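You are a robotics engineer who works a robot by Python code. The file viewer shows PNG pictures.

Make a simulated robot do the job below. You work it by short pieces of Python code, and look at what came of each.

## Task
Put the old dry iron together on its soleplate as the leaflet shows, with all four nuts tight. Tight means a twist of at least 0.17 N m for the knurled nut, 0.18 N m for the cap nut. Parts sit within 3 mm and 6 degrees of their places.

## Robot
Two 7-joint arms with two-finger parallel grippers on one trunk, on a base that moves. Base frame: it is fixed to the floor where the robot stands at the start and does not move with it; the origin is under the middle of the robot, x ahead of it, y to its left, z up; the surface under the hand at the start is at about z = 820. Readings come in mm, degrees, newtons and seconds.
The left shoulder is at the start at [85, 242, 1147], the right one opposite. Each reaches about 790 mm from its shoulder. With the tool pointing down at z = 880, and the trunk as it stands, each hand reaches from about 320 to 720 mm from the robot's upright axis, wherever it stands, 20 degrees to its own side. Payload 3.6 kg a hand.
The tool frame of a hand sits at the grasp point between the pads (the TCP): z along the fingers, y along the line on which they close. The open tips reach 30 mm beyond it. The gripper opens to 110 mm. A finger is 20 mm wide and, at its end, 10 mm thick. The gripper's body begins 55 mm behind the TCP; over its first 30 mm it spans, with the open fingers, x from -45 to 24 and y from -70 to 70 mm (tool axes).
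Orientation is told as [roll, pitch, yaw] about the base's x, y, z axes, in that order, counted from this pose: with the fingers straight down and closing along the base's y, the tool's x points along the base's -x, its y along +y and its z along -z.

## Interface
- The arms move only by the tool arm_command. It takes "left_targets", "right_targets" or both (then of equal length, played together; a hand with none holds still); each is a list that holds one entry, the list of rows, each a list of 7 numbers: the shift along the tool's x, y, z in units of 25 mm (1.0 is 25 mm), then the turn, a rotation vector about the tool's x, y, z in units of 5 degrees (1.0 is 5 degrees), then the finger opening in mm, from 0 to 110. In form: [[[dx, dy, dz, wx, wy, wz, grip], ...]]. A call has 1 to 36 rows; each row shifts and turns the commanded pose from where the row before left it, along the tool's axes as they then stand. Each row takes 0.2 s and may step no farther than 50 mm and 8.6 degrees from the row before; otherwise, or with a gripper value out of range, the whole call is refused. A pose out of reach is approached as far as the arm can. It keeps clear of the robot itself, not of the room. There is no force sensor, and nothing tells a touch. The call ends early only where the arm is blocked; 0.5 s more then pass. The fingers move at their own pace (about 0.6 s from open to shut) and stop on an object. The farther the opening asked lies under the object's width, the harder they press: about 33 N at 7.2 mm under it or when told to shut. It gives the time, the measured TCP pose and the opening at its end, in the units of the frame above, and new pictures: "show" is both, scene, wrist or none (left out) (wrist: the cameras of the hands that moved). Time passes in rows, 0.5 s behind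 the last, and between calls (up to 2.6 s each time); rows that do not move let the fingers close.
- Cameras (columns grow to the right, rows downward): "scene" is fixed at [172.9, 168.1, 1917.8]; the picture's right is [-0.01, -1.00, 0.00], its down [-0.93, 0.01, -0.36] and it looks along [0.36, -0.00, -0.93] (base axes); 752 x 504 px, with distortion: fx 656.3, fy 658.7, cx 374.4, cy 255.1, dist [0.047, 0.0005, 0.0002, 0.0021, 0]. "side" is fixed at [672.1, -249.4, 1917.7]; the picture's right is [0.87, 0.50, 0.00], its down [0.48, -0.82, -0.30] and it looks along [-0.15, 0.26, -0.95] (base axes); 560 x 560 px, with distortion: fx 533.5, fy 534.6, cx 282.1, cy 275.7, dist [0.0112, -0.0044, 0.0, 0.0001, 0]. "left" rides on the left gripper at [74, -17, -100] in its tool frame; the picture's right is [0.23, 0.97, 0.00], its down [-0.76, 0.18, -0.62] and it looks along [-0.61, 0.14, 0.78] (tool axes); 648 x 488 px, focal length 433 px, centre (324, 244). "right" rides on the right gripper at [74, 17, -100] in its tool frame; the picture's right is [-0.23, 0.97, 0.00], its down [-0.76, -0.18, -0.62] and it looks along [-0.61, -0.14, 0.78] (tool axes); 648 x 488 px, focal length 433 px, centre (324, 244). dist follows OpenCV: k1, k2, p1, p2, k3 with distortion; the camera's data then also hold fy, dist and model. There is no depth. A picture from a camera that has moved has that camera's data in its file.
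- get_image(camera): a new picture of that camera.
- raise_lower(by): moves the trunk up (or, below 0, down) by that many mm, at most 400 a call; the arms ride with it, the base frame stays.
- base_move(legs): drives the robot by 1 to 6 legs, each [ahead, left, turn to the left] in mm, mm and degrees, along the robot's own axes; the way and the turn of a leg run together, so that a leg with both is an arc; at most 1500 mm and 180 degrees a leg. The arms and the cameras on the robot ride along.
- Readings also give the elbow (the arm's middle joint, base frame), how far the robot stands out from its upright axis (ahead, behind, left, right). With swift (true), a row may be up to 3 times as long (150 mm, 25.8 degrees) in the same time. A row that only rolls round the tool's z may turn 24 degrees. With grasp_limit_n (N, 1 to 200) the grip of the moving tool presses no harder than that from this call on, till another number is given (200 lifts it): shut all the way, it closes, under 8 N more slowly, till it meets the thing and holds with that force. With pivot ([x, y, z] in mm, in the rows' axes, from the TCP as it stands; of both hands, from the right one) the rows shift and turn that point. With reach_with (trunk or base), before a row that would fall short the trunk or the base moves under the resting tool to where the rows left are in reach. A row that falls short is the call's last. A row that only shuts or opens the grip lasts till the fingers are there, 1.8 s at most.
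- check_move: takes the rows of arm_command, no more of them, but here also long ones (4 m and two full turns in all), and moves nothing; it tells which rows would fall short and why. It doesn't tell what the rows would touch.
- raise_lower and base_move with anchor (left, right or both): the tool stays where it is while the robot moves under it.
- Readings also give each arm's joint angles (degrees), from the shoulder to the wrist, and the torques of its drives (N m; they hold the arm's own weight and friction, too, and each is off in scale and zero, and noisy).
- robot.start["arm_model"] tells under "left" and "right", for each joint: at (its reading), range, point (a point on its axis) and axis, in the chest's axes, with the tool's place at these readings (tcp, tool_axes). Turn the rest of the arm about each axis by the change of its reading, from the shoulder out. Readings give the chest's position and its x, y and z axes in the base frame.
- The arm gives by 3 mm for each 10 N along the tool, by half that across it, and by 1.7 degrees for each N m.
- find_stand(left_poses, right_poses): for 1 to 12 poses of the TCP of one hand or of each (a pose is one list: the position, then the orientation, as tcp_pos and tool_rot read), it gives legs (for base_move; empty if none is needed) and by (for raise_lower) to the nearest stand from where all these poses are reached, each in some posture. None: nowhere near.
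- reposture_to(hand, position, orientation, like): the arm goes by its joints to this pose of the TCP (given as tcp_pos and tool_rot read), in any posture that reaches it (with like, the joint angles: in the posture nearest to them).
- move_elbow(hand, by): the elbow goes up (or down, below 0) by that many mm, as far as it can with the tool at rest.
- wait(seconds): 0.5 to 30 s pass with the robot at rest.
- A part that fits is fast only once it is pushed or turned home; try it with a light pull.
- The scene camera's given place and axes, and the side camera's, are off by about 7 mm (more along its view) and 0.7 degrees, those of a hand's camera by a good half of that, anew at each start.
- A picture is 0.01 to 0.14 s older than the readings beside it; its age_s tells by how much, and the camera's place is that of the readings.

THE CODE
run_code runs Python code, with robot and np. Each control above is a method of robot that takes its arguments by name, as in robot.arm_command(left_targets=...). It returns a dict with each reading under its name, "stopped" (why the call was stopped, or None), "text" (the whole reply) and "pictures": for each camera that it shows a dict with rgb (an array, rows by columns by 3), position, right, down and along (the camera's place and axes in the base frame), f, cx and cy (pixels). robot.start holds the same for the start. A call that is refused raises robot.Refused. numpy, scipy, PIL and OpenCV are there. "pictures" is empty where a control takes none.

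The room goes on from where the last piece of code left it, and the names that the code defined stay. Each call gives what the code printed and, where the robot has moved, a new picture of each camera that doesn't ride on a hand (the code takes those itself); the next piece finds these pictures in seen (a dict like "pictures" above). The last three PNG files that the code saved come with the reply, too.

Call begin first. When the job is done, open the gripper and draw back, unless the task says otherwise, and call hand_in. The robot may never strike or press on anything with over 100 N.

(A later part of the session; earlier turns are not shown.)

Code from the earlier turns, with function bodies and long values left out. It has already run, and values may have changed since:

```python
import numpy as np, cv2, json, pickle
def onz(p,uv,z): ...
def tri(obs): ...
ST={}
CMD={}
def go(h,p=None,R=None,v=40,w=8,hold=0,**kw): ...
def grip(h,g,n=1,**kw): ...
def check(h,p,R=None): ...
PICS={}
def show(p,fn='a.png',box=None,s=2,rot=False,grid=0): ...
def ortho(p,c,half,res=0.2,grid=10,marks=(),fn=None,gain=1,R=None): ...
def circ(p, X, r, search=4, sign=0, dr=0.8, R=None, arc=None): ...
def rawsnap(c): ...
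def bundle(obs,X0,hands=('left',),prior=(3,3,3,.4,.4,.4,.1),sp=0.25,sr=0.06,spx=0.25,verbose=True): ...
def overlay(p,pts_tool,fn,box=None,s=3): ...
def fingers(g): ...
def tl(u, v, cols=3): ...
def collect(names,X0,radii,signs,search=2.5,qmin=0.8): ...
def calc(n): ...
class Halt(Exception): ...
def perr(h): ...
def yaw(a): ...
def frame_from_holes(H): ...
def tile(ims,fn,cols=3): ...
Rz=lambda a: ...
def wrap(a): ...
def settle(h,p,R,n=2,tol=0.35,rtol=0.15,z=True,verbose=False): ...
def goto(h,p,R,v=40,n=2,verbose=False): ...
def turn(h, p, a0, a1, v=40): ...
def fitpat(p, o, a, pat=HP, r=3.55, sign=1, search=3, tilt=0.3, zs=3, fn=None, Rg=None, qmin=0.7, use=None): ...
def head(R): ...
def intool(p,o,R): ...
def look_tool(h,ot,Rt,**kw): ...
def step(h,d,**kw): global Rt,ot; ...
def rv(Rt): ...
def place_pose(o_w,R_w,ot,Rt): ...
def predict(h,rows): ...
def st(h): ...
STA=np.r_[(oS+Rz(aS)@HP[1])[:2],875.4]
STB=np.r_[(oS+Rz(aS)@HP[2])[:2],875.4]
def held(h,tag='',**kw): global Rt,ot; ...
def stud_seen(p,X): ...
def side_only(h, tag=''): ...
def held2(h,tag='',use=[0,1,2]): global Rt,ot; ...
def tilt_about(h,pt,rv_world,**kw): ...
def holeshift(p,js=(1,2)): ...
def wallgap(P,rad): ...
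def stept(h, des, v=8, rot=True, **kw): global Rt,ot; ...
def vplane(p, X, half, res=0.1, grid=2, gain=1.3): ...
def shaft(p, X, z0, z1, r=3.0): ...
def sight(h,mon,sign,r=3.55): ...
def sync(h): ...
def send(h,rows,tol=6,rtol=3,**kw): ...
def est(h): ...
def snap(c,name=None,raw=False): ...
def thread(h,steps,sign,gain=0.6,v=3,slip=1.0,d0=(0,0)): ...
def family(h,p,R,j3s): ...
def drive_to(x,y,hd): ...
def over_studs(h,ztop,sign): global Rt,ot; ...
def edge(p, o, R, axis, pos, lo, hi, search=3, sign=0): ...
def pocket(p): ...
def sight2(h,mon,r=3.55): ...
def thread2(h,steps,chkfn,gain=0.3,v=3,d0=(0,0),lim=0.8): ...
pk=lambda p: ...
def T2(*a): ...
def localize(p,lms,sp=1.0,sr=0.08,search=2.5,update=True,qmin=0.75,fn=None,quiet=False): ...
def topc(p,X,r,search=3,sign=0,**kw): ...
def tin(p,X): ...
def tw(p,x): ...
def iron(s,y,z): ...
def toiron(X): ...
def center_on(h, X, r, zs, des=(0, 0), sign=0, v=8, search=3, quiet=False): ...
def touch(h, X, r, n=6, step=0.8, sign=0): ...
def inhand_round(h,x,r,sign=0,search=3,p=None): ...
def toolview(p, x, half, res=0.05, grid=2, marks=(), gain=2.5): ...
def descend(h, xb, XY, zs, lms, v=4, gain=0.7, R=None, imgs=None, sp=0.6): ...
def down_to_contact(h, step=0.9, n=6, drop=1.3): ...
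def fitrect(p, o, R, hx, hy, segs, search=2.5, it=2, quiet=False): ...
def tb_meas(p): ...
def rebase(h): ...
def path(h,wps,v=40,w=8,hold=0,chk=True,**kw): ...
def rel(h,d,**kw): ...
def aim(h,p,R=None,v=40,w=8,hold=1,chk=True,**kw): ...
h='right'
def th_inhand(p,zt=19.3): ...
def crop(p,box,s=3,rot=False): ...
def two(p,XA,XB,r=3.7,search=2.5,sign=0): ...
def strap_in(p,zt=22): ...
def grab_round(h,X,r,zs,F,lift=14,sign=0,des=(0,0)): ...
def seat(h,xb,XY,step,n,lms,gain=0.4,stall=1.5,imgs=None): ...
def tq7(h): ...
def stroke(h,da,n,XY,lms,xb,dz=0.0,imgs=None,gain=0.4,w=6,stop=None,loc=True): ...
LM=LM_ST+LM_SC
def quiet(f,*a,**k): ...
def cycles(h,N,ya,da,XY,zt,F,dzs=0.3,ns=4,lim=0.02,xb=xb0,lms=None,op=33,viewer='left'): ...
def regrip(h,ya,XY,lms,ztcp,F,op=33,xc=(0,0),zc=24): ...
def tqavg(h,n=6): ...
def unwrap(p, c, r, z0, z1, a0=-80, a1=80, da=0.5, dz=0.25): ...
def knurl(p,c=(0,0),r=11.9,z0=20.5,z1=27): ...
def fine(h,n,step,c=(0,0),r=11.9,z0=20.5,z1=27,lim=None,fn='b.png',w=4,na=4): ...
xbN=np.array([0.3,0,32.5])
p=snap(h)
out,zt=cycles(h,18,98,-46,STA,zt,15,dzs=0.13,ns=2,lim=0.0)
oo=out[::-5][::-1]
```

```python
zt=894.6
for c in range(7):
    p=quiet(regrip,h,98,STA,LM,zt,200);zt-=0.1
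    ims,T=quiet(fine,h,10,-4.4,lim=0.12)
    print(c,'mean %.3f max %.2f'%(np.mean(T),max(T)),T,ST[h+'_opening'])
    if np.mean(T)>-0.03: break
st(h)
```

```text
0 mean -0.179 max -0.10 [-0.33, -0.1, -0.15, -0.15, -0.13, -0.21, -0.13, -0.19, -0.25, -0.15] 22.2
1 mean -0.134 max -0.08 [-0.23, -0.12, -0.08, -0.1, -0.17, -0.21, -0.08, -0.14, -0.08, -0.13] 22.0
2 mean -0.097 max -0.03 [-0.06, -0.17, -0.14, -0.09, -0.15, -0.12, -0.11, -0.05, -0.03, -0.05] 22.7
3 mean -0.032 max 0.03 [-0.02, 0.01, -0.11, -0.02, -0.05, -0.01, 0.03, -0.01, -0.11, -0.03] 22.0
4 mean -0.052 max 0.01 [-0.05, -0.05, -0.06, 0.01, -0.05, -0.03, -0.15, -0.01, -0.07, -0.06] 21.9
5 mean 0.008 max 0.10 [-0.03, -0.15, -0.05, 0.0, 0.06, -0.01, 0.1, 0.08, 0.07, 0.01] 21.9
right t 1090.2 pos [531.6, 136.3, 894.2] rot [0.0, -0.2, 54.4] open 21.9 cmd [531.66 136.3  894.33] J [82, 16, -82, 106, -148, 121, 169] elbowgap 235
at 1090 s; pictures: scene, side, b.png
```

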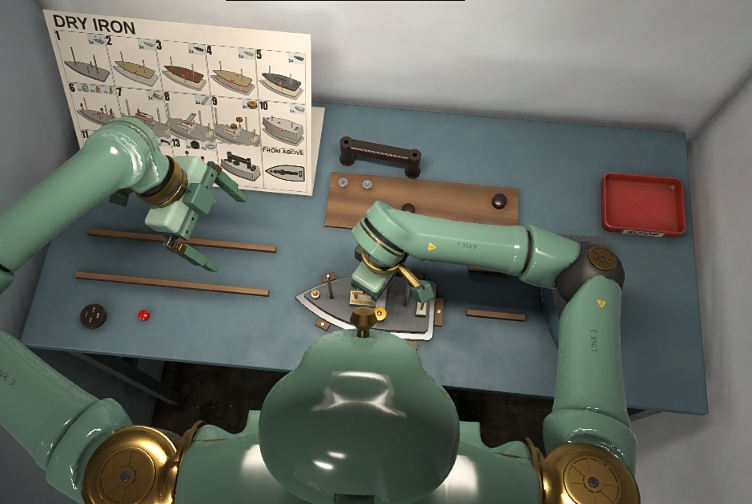

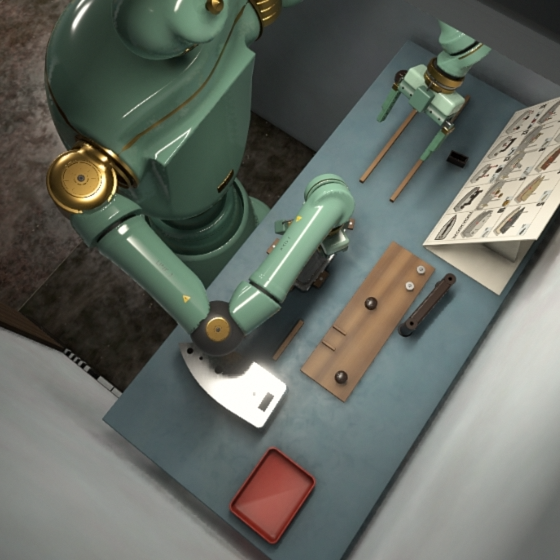

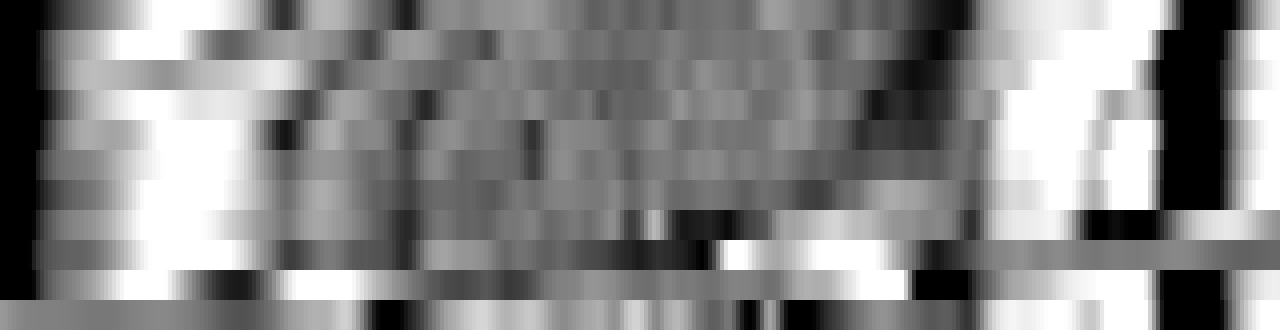

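```python
p=regrip(h,98,STA,LM,894.0,200)
ims,T=fine(h,11,-4,lim=0.14)
st(h)
```

```text
regrip tcp [531.2  137.11 894.35] off [-0.12  0.57] open 22.6 tq7 -0.19
94 -0.06 22.5 | 90 -0.17 22.2 | 86 -0.05 22.0 | 82 -0.07 22.0 | 78 -0.01 21.8 | 74 0.04 21.8 | 70 0.0 21.8 | 66 0.09 21.8 | 62 -0.01 21.8 | 58 0.2 22.0 | 54 0.12 22.0 | 
means of 5: [-0.072, 0.064, 0.12]
right t 1099.7 pos [532.1, 136.3, 895.0] rot [0.0, 0.0, 53.9] open 22.0 cmd [531.33 136.69 894.45] J [82, 16, -82, 106, -147, 121, 170] elbowgap 232
at 1100 s; pictures: scene, side, b.png
```

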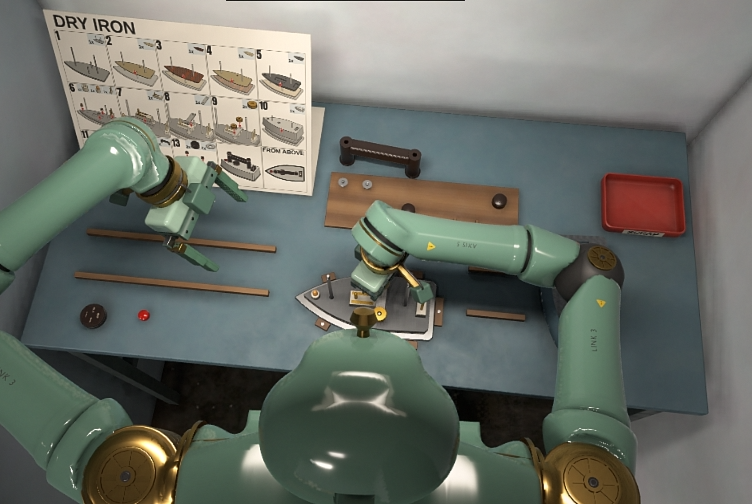

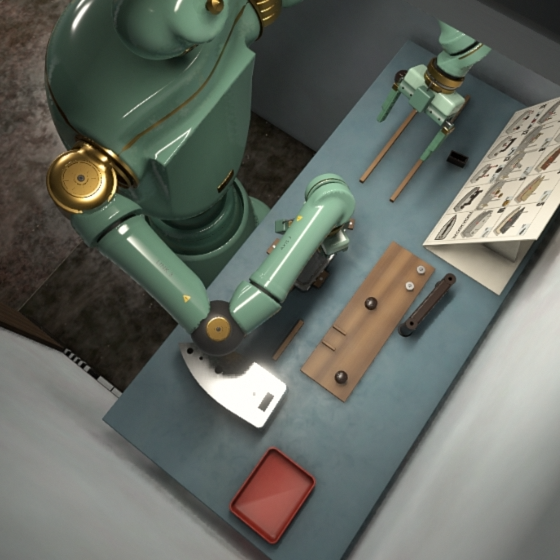

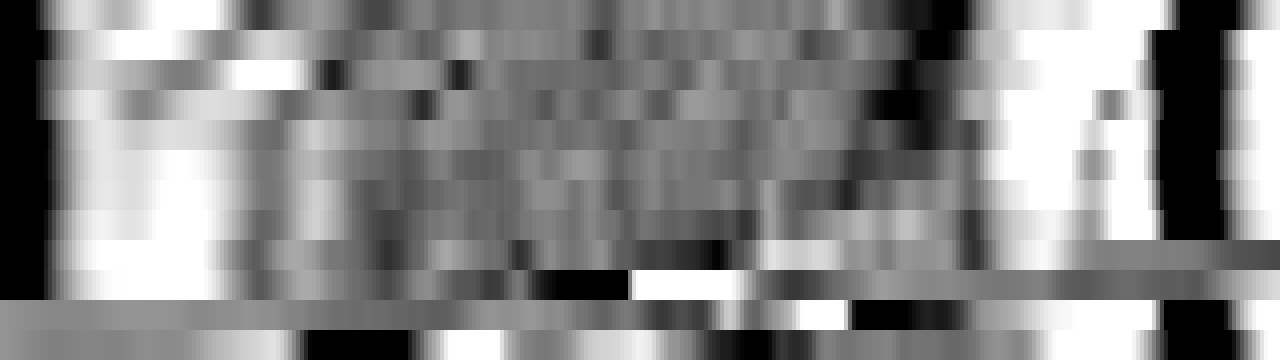

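```python
grip(h,33,1);rebase(h)
go(h,CMD[h][0],yaw(85),w=8,hold=0,chk=False)
rel(h,[0,0,115],v=20,hold=1,chk=False)
aim(h,[STB[0],STB[1],1010],yaw(140),v=20)
aim(h,[STB[0],STB[1],930],yaw(140),v=15)
p,n=localize(snap(h),LM)
p=descend(h,np.zeros(3),STB,[910,894.3],LM,v=8,gain=0.6)
p=regrip(h,160,STB,LM,894.0,200)
ims,T=fine(h,16,-3,lim=0.13)
st(h)
```

```text
localize n 5 d [ 0.33  0.28 -0.2 ] [ 0.06  0.02 -0.02] px 0.54
 z 909.6 (asked 910.0) n5 xy off [-0.43 -0.03] tq [12.04, -0.17, 5.88, 1.34]
 z 894.6 (asked 894.3) n5 xy off [-0.06  0.09] tq [11.59, 0.26, 5.56, 1.35]
regrip tcp [475.83 142.6  894.07] off [0.09 0.06] open 22.5 tq7 -0.28
157 -0.11 22.5 | 154 -0.08 22.5 | 151 -0.14 22.2 | 148 -0.05 21.8 | 145 0.02 21.8 | 142 0.09 21.8 | 139 0.16 21.8 | 136 0.05 22.1 | 133 0.04 22.2 | 130 0.0 22.4 | 127 -0.05 22.3 | 124 -0.05 22.2 | 121 -0.17 22.6 | 118 -0.1 21.8 | 115 0.03 21.8 | 112 0.05 21.8 | 
means of 5: [-0.072, 0.068, -0.068, 0.05]
right t 1120.7 pos [475.4, 141.6, 894.2] rot [0.0, 0.2, 113.0] open 21.8 cmd [475.67 143.03 894.46] J [88, 16, -90, 117, -140, 113, 127] elbowgap 232
at 1121 s; pictures: scene, side, b.png
```

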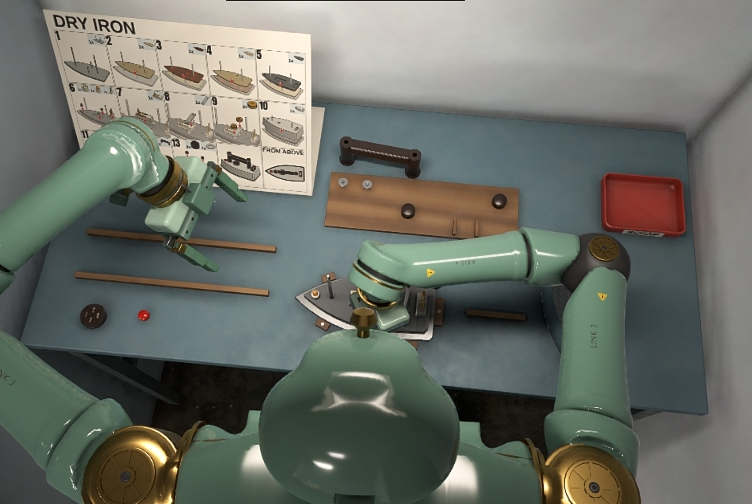

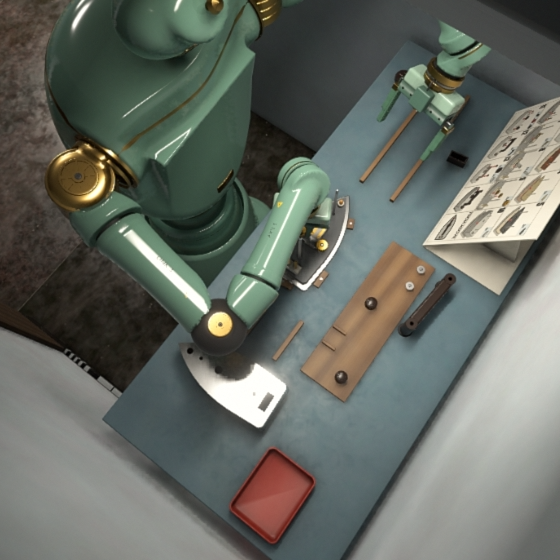

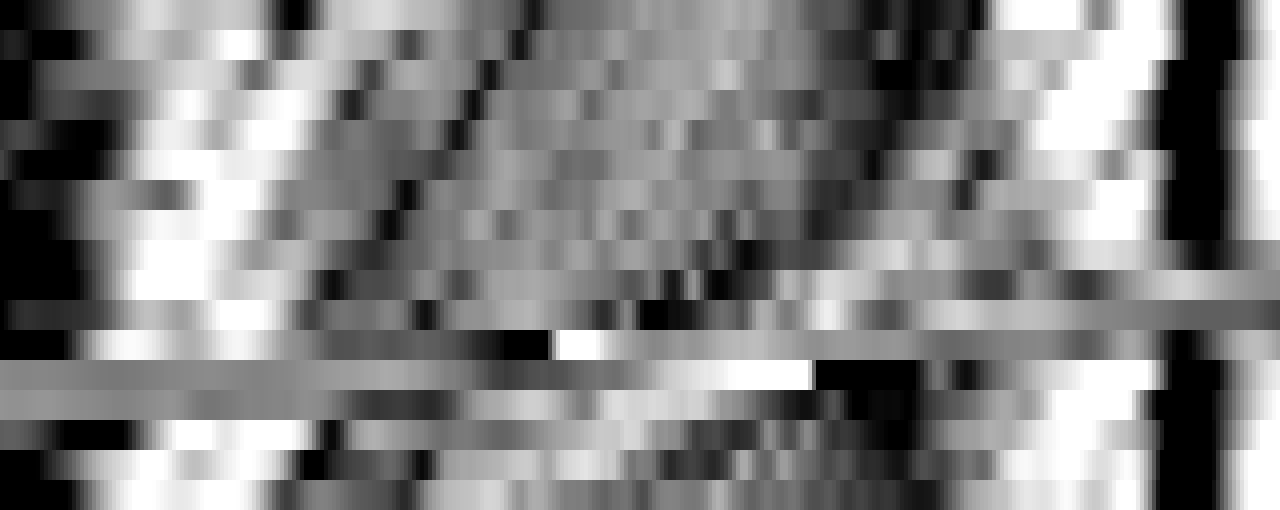

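```python
grip(h,33,1);rebase(h)
rel(h,[0,0,118],v=20,hold=1,chk=False)
aim(h,iron(10,0,1012),yaw(100),v=20)
p,n=localize(snap(h,'inside'),LM);show(p,'a.png',box=(130,0,520,300),s=3)
show(snap('left'),'b.png',box=(220,80,360,260),s=5,rot=True)
for z in (1010,900):
    r=robot.check_move(right_targets=[[[0,0,0,0,0,0,33]]]) if 0 else None
    print(check(h,[530,-200,z],yaw(180)))
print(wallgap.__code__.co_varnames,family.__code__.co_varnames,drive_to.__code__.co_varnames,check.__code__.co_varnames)
st(h)
```

```text
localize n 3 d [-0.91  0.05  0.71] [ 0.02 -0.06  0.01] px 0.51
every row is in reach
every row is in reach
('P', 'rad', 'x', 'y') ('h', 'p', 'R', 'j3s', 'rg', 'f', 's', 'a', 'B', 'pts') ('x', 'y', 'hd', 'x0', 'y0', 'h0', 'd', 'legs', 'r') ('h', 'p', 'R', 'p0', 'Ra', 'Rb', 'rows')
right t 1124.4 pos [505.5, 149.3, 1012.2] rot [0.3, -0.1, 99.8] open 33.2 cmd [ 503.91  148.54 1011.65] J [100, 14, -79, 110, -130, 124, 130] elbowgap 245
at 1124 s; pictures: scene, side, a.png, b.png
```

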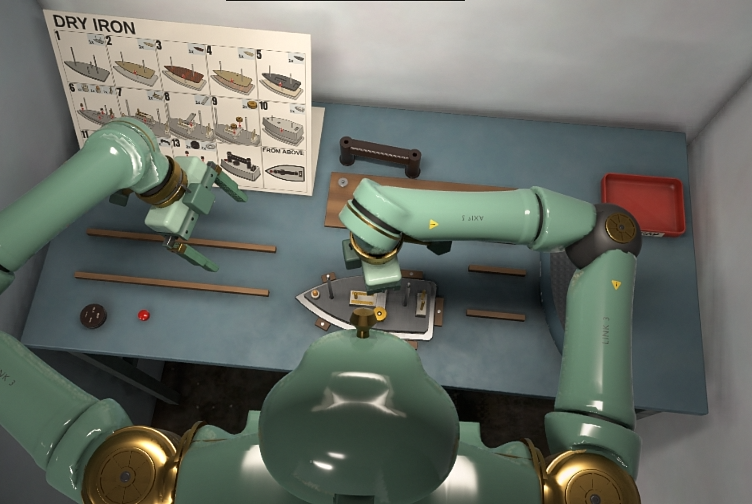

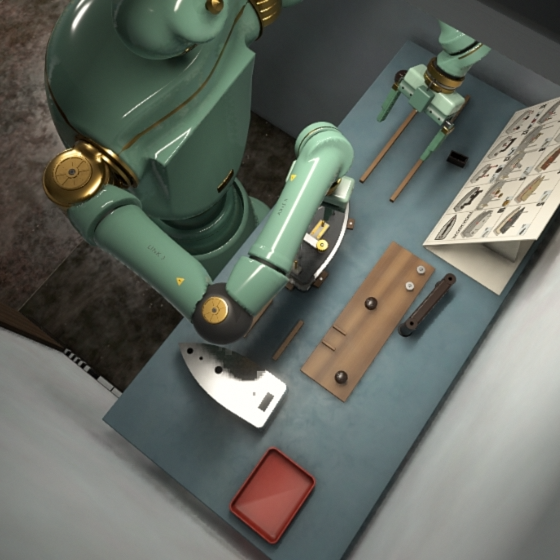

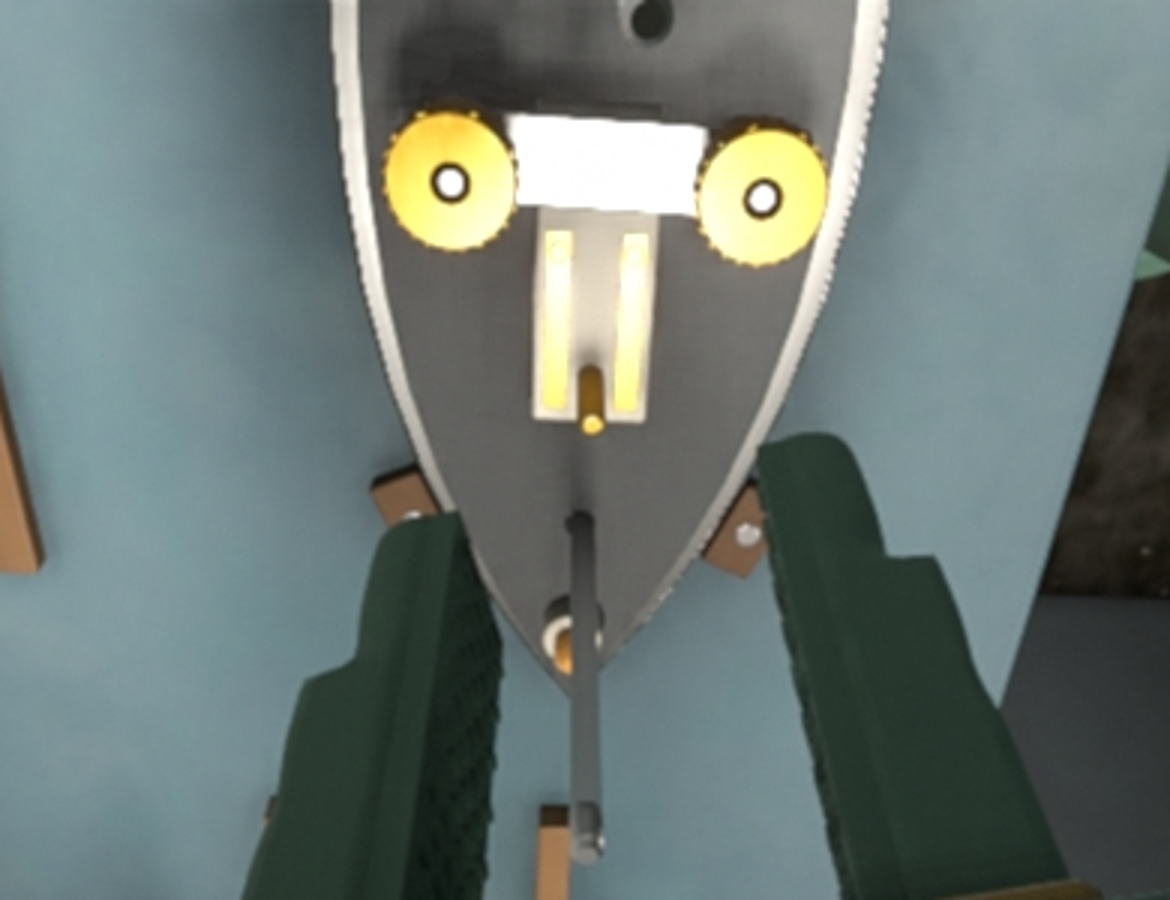

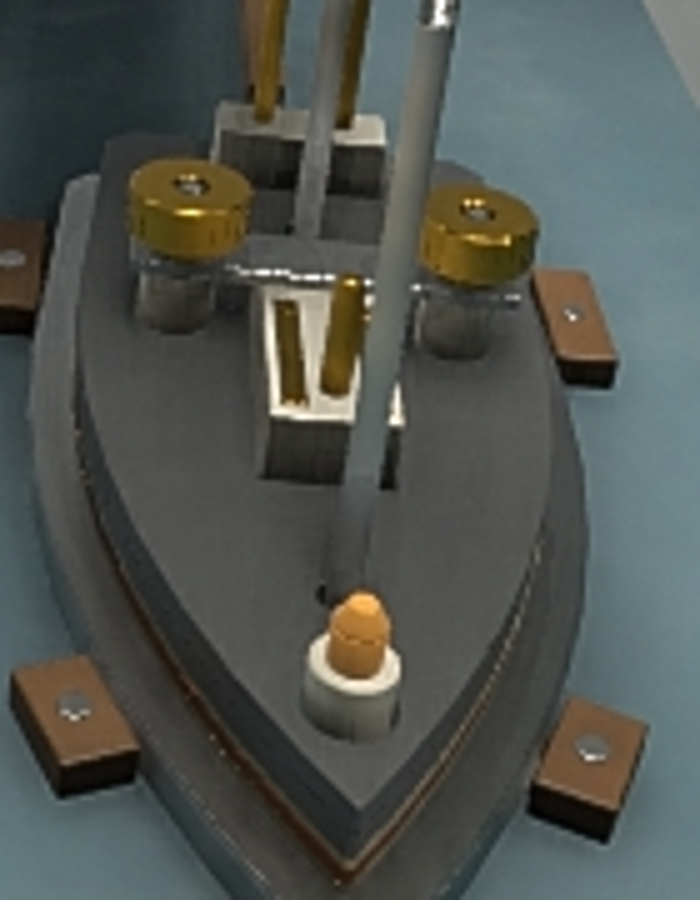

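```python
grip(h,110)
aim(h,[540,20,1015],yaw(150),v=35);st(h)
try:
    aim(h,[530,-100,1005],yaw(180),v=30);st(h)
    aim(h,[530,-200,1000],yaw(180),v=30);st(h)
except Halt: print('halt')
print(ST['right_elbow'])
p=snap(h,'cv0');show(p,'a.png',s=2)
```

```text
right t 1127.4 pos [538.8, 20.5, 1014.7] rot [-0.4, 0.1, 150.2] open 109.8 cmd [ 539.78   19.09 1013.84] J [108, 38, -87, 116, -120, 115, 67] elbowgap 122
right t 1128.9 pos [528.0, -101.1, 1003.7] rot [0.1, -0.1, 179.8] open 109.8 cmd [ 530.86 -101.36 1004.11] J [112, 59, -95, 121, -118, 112, 22] elbowgap 34
WALL: predicted gap -2, elbow [ 291.71 -363.69 1170.74]
halt
[355.6, -333.6, 1183.2]
at 1129 s; pictures: scene, side, a.png
```

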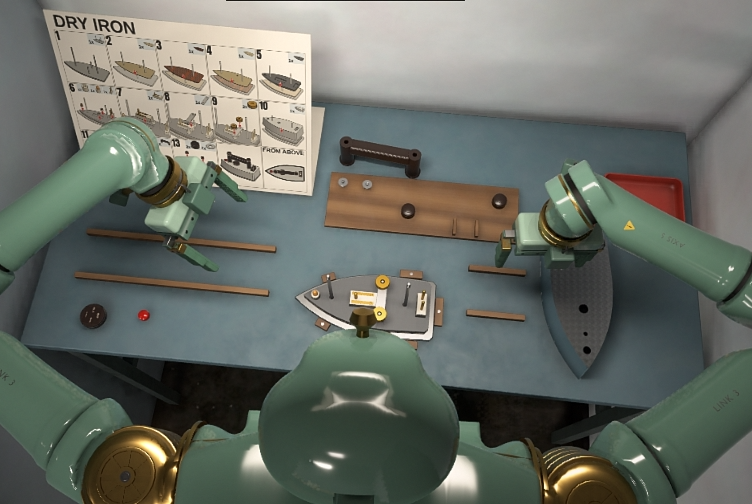

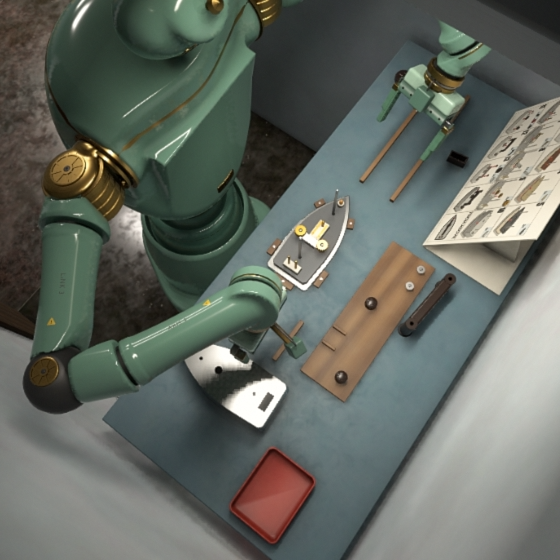

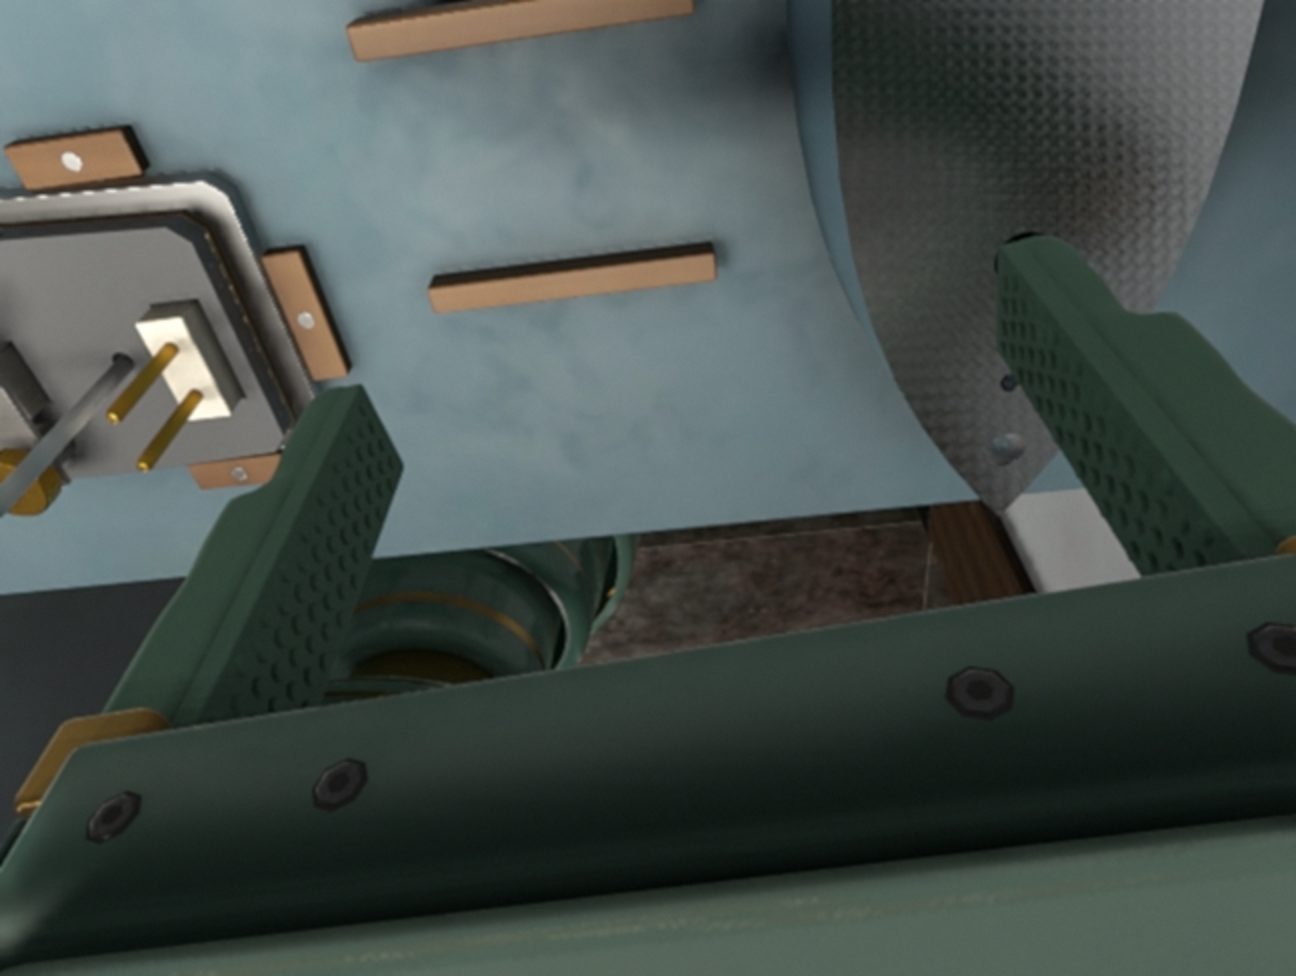

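```python
print(ST['robot x, y, heading'],ST['left_elbow'])
drive_to(0,195,-3.6)
print(ST['robot x, y, heading']);st('left');st(h)
try:
    aim(h,[530,-100,1005],yaw(180),v=30);st(h)
    aim(h,[530,-200,1000],yaw(180),v=30);st(h)
except Halt: print('halt')
print(ST['right_elbow'])
p=snap(h,'cv0');show(p,'a.png',s=2)
```

```text
[114.9, 175.8, -3.7] [390.6, 669.9, 1152.4]
None [-3.3, 196.4, -3.3] [530.0, 304.0, 576.0, 557.0]
left t 1130.4 pos [462.2, 407.1, 1009.6] rot [0.4, -27.8, -108.1] open 110.2 cmd [ 462.2  407.1 1009.6] J [103, 64, -87, 109, 146, -96, -32] elbowgap 56
right t 1130.4 pos [411.0, -82.7, 1004.7] rot [0.1, -0.1, 179.6] open 109.8 cmd [ 411.   -82.7 1004.7] J [112, 58, -95, 121, -118, 112, 22] elbowgap 45
[-3.3, 196.4, -3.3]
left t 1130.4 pos [462.2, 407.1, 1009.6] rot [0.4, -27.8, -108.1] open 110.2 cmd [ 462.2  407.1 1009.6] J [103, 64, -87, 109, 146, -96, -32] elbowgap 56
right t 1130.4 pos [411.0, -82.7, 1004.7] rot [0.1, -0.1, 179.6] open 109.8 cmd [ 411.   -82.7 1004.7] J [112, 58, -95, 121, -118, 112, 22] elbowgap 45
right t 1132.0 pos [531.4, -98.9, 1003.0] rot [0.0, 0.0, -179.7] open 109.8 cmd [ 530. -100. 1005.] J [111, 45, -97, 90, -118, 110, 5] elbowgap 97
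right t 1133.7 pos [529.7, -199.9, 1000.6] rot [-0.1, 0.0, 179.6] open 109.8 cmd [ 530. -200. 1000.] J [113, 54, -100, 84, -118, 110, -10] elbowgap 60
[257.3, -298.0, 1186.7]
at 1134 s; pictures: scene, side, a.png
```

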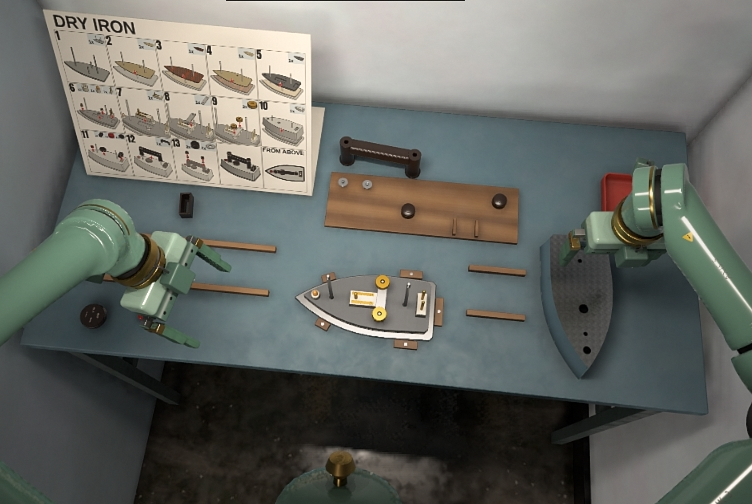

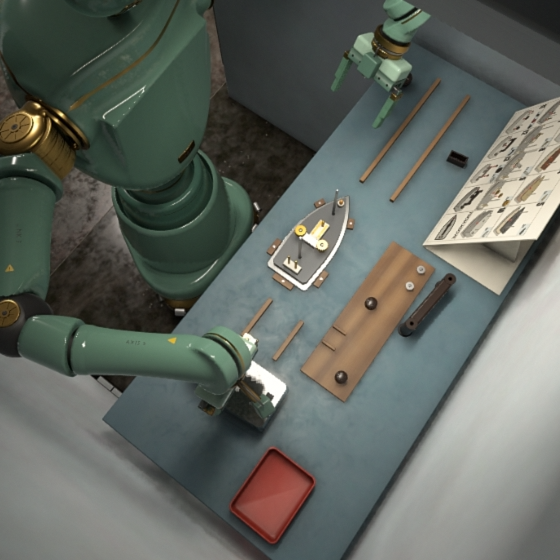

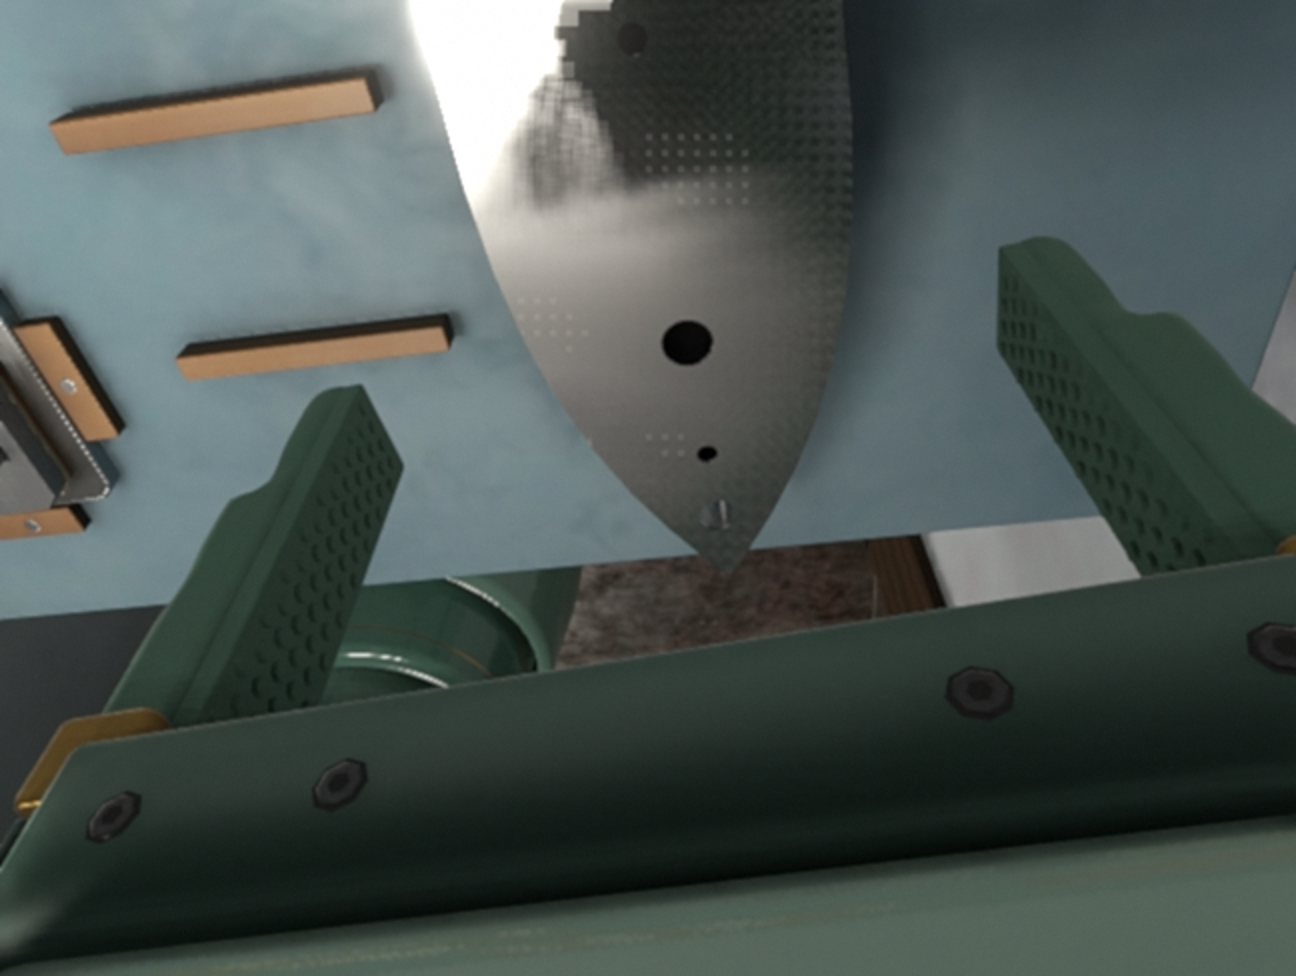

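```python
V=[PICS['cv0']]
for P in ([590,-200,1000],[590,-150,970],[490,-200,960]):
    aim(h,P,yaw(180),v=30);V.append(snap(h))
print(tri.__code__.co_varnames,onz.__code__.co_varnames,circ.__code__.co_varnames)
p=V[0]
uv={'R':(632/2,38/2),'D':(687/2,342/2),'F':(707/2,453/2),'L':(718/2,514/2)}
for z in (875,880,885,890): 
    X={k:onz(p,v,z) if onz.__code__.co_argcount==3 else onz(p,v[0],v[1],z) for k,v in uv.items()};print(z,X,np.linalg.norm(X['R']-X['F']))
tile([crop(q,(0,0,648,400),1) for q in V],'a.png',2);st(h)
```

```text
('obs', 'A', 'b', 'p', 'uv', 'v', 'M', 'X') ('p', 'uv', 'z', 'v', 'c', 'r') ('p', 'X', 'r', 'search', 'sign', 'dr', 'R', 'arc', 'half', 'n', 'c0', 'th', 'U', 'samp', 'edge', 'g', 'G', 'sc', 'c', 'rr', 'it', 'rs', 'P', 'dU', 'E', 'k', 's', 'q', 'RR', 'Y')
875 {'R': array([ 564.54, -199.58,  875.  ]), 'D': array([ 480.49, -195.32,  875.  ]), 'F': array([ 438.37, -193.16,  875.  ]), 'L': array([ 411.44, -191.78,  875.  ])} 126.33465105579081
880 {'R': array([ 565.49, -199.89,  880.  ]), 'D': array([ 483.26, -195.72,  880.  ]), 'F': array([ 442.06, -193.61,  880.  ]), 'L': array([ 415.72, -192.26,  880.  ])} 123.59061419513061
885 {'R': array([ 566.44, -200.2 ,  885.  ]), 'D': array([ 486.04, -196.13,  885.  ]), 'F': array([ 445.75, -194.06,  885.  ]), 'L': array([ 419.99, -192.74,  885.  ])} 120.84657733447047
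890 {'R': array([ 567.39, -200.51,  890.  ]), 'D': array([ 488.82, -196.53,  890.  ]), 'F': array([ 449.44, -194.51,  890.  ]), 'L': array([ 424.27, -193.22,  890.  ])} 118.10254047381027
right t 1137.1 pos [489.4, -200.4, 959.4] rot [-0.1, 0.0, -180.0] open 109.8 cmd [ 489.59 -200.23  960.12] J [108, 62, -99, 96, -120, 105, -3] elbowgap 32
at 1137 s; pictures: scene, side, a.png
```

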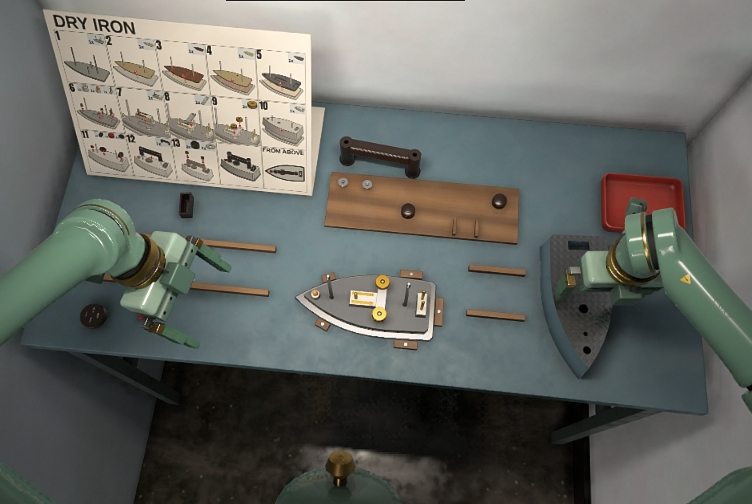

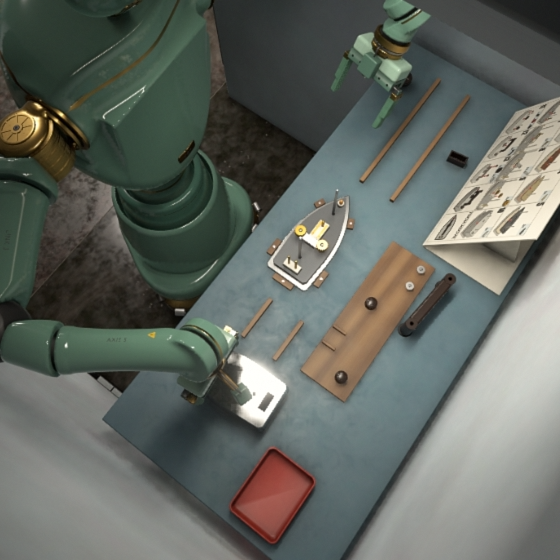

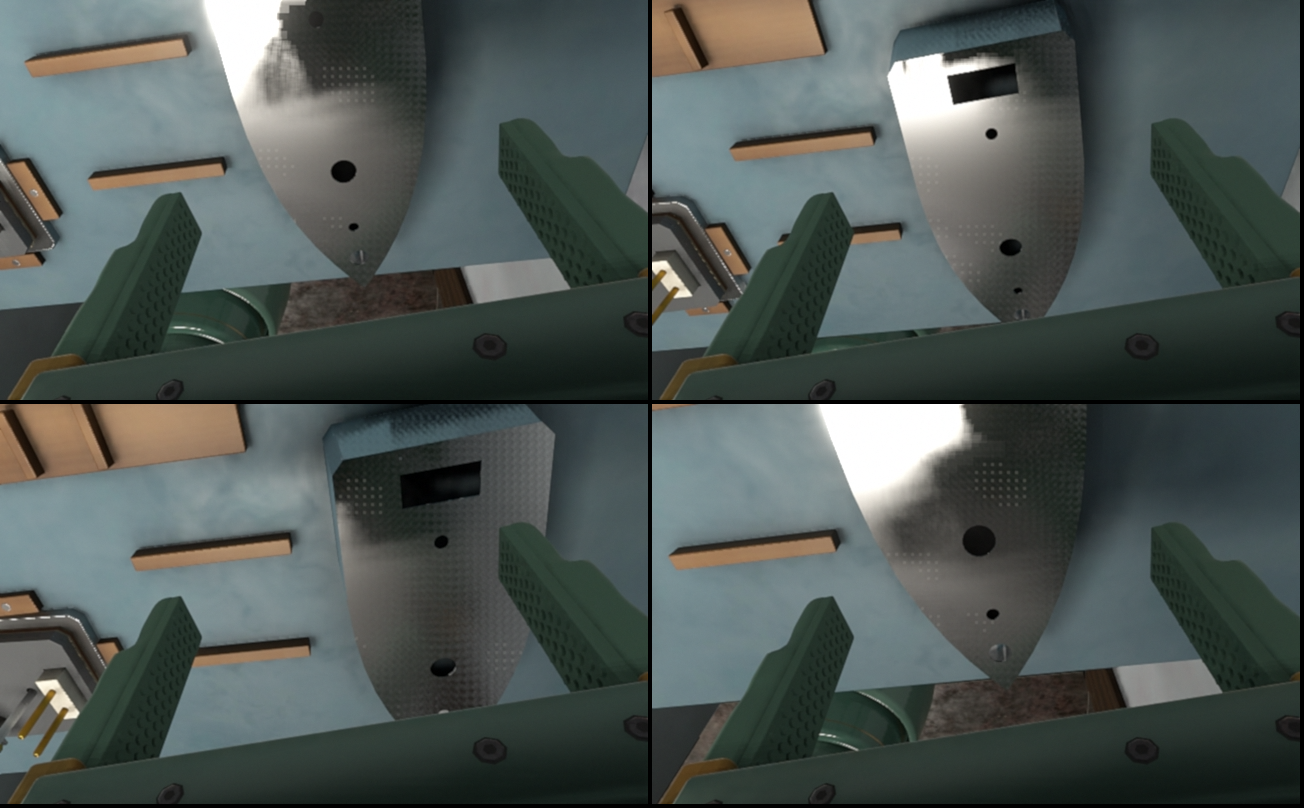

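```python
zc=875.6
for q in V:
    r=[topc(q,[564.6,-199.6,zc],3.8,search=3),topc(q,[480.8,-195.4,zc],7.5,search=3),topc(q,[438.8,-193.2,zc],3.8,search=3)]
    print([(a[0][:2],a[1],a[2]) for a in r])
oC=np.array([564.6,-199.6,zc])+(np.array([438.8,-193.2,zc])-[564.6,-199.6,zc])/3;aC=np.degrees(np.arctan2(6.4,-125.8));print(oC,aC)
ortho(V[1],oC+Rz(aC)@[25,0,0],130,res=0.2,grid=10,fn='a.png',R=Rz(aC),gain=1.2)
ortho(V[0],oC+Rz(aC)@[25,0,0],130,res=0.2,grid=10,fn='b.png',R=Rz(aC),gain=1.2)
```

```text
[(array([ 564.76, -199.41]), np.float64(3.57), np.float64(0.96)), (array([ 480.78, -195.17]), np.float64(7.46), np.float64(0.98)), (array([ 438.87, -192.98]), np.float64(2.97), np.float64(0.81))]
[(array([ 565.43, -198.34]), np.float64(3.21), np.float64(1.0)), (array([ 481.87, -194.04]), np.float64(7.34), np.float64(0.85)), (array([ 440.06, -192.1 ]), np.float64(3.05), np.float64(0.48))]
[(array([ 565.8 , -198.64]), np.float64(3.33), np.float64(1.0)), (array([ 482.26, -194.29]), np.float64(7.52), np.float64(0.79)), (array([ 441.03, -192.12]), np.float64(3.32), np.float64(0.54))]
[(array([ 567.6, -196.6]), np.float64(3.8), np.float64(0.0)), (array([ 482.82, -195.13]), np.float64(7.66), np.float64(0.98)), (array([ 441.02, -192.83]), np.float64(3.18), np.float64(0.88))]
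[ 522.67 -197.47  875.6 ] 177.08762225447572
at 1137 s; pictures: a.png, b.png
```

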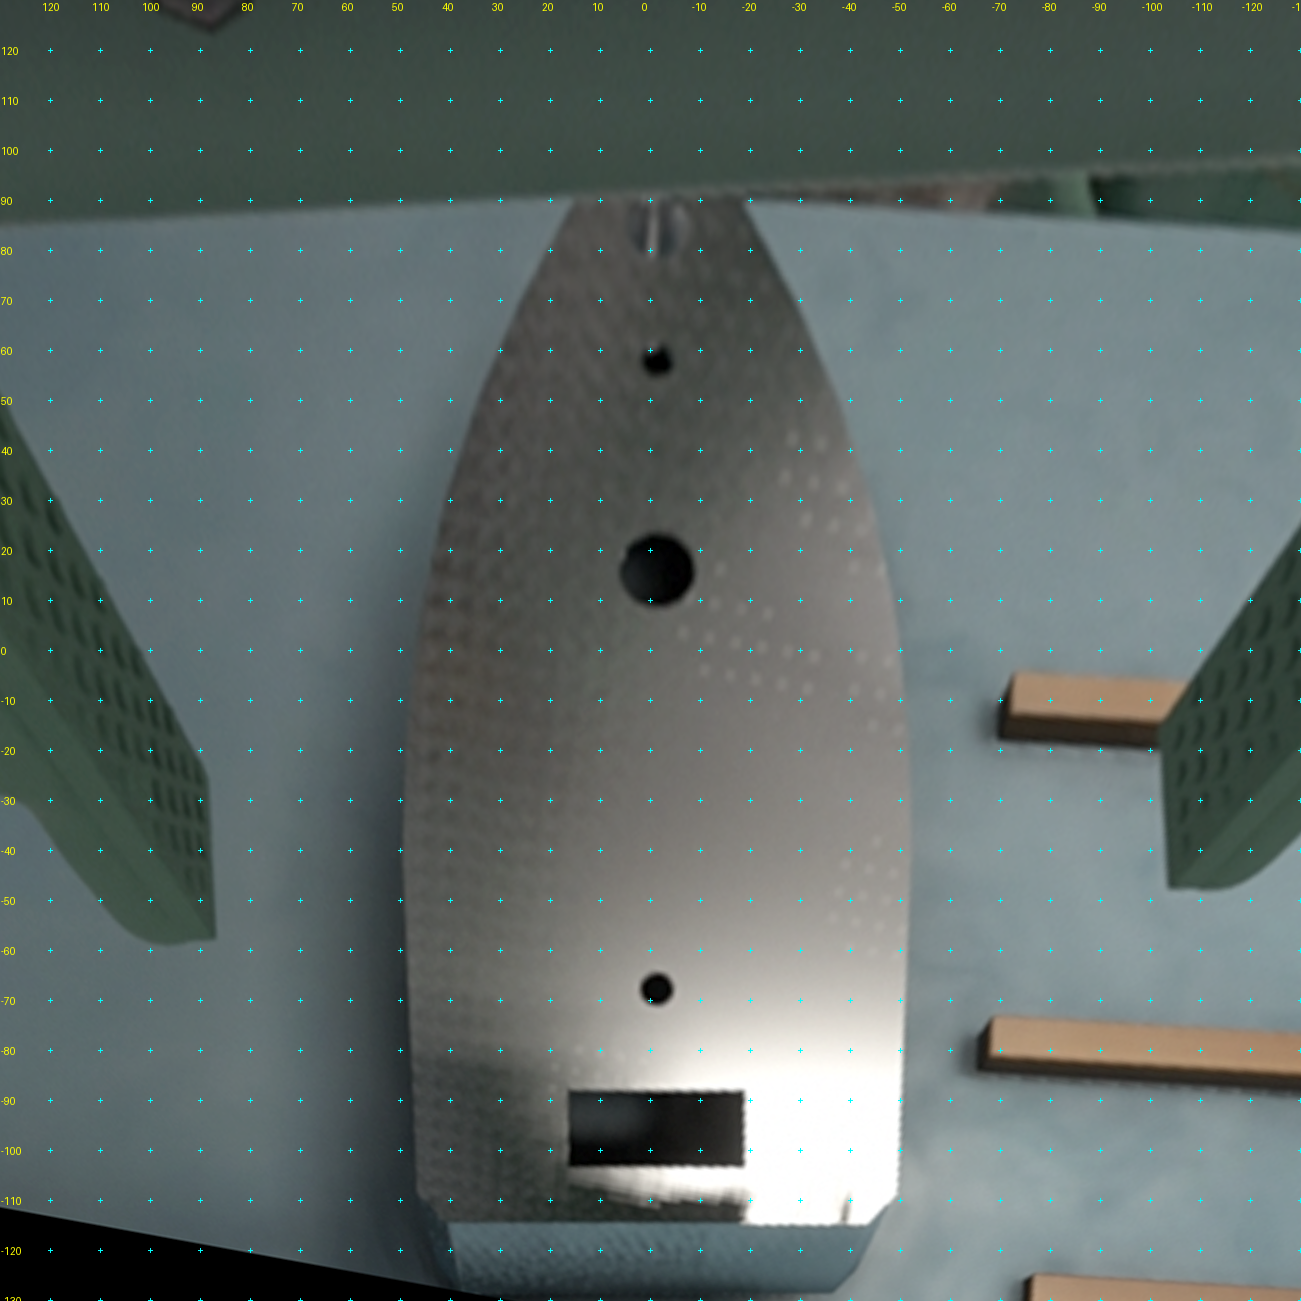

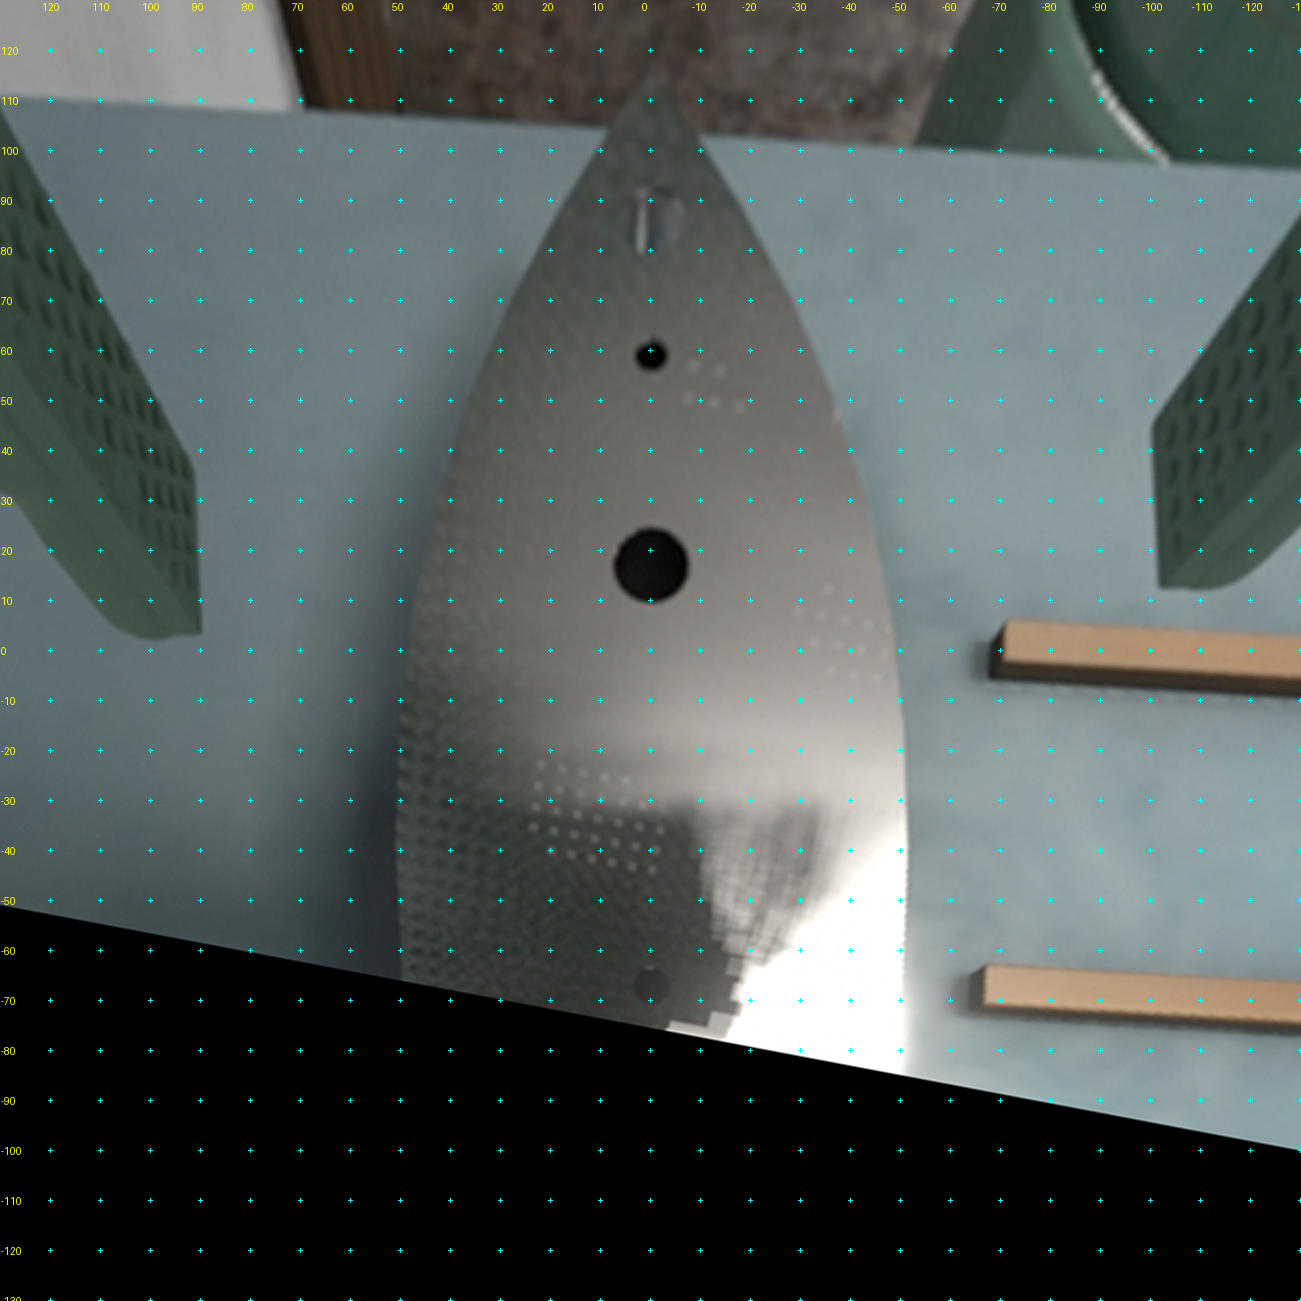

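```python
HW={-70:49.2,-60:49.6,-40:50.5,-15:50.8,5:50.3,25:48.3,45:45.2}
def cover_fit(p,o,R,show_=True,search=2.5):
    o=np.array(o,float)
    a=topc(p,o+R@[-42,0,0],3.5,search=search,R=R) if 0 else circ(p,o+R@[-42,0,0],3.5,search=search,R=R)
    b=circ(p,o+R@[42,0,0],7.4,search=search,R=R)
    if show_: print('  R',a,' D',b,'len %.2f'%np.linalg.norm(a[0]-b[0]))
    return a,b
oC=np.array([523.4,-196.6,zc]);RC=Rz(177.1)
for z in (930,910):
    G=oC+RC@[5,0,0]
    aim(h,[G[0],G[1],z],yaw(head(RC)),v=15)
    p=snap(h);a,b=cover_fit(p,oC,RC)
    if a[2]>0.6 and b[2]>0.6:
        oC=(a[0]+b[0])/2;d=b[0]-a[0];RC=Rz(np.degrees(np.arctan2(d[1],d[0])))
    print(oC,head(RC),tin(p,oC))
show(p,'a.png',s=2);st(h)
```

```text
R (array([ 565.79, -199.38,  875.6 ]), np.float64(3.5381707975901127), np.float64(0.5625))  D (array([ 482.27, -194.88,  875.6 ]), np.float64(7.542174658538156), np.float64(0.8541666666666666)) len 83.64
[ 523.4 -196.6  875.6] 177.1 [ 5.12 -0.5  54.96]
  R (array([ 565.79, -199.07,  875.6 ]), np.float64(3.5720067916572384), np.float64(0.75))  D (array([ 482.17, -194.55,  875.6 ]), np.float64(7.548565301637829), np.float64(0.7916666666666666)) len 83.75
[ 523.98 -196.81  875.6 ] 176.9052691356324 [ 5.99  0.69 34.8 ]
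right t 1138.8 pos [517.3, -195.0, 911.1] rot [-0.1, 0.1, 177.2] open 109.8 cmd [ 518.58 -195.74  909.99] J [101, 56, -98, 88, -119, 98, 1] elbowgap 51
at 1139 s; pictures: scene, side, a.png
```

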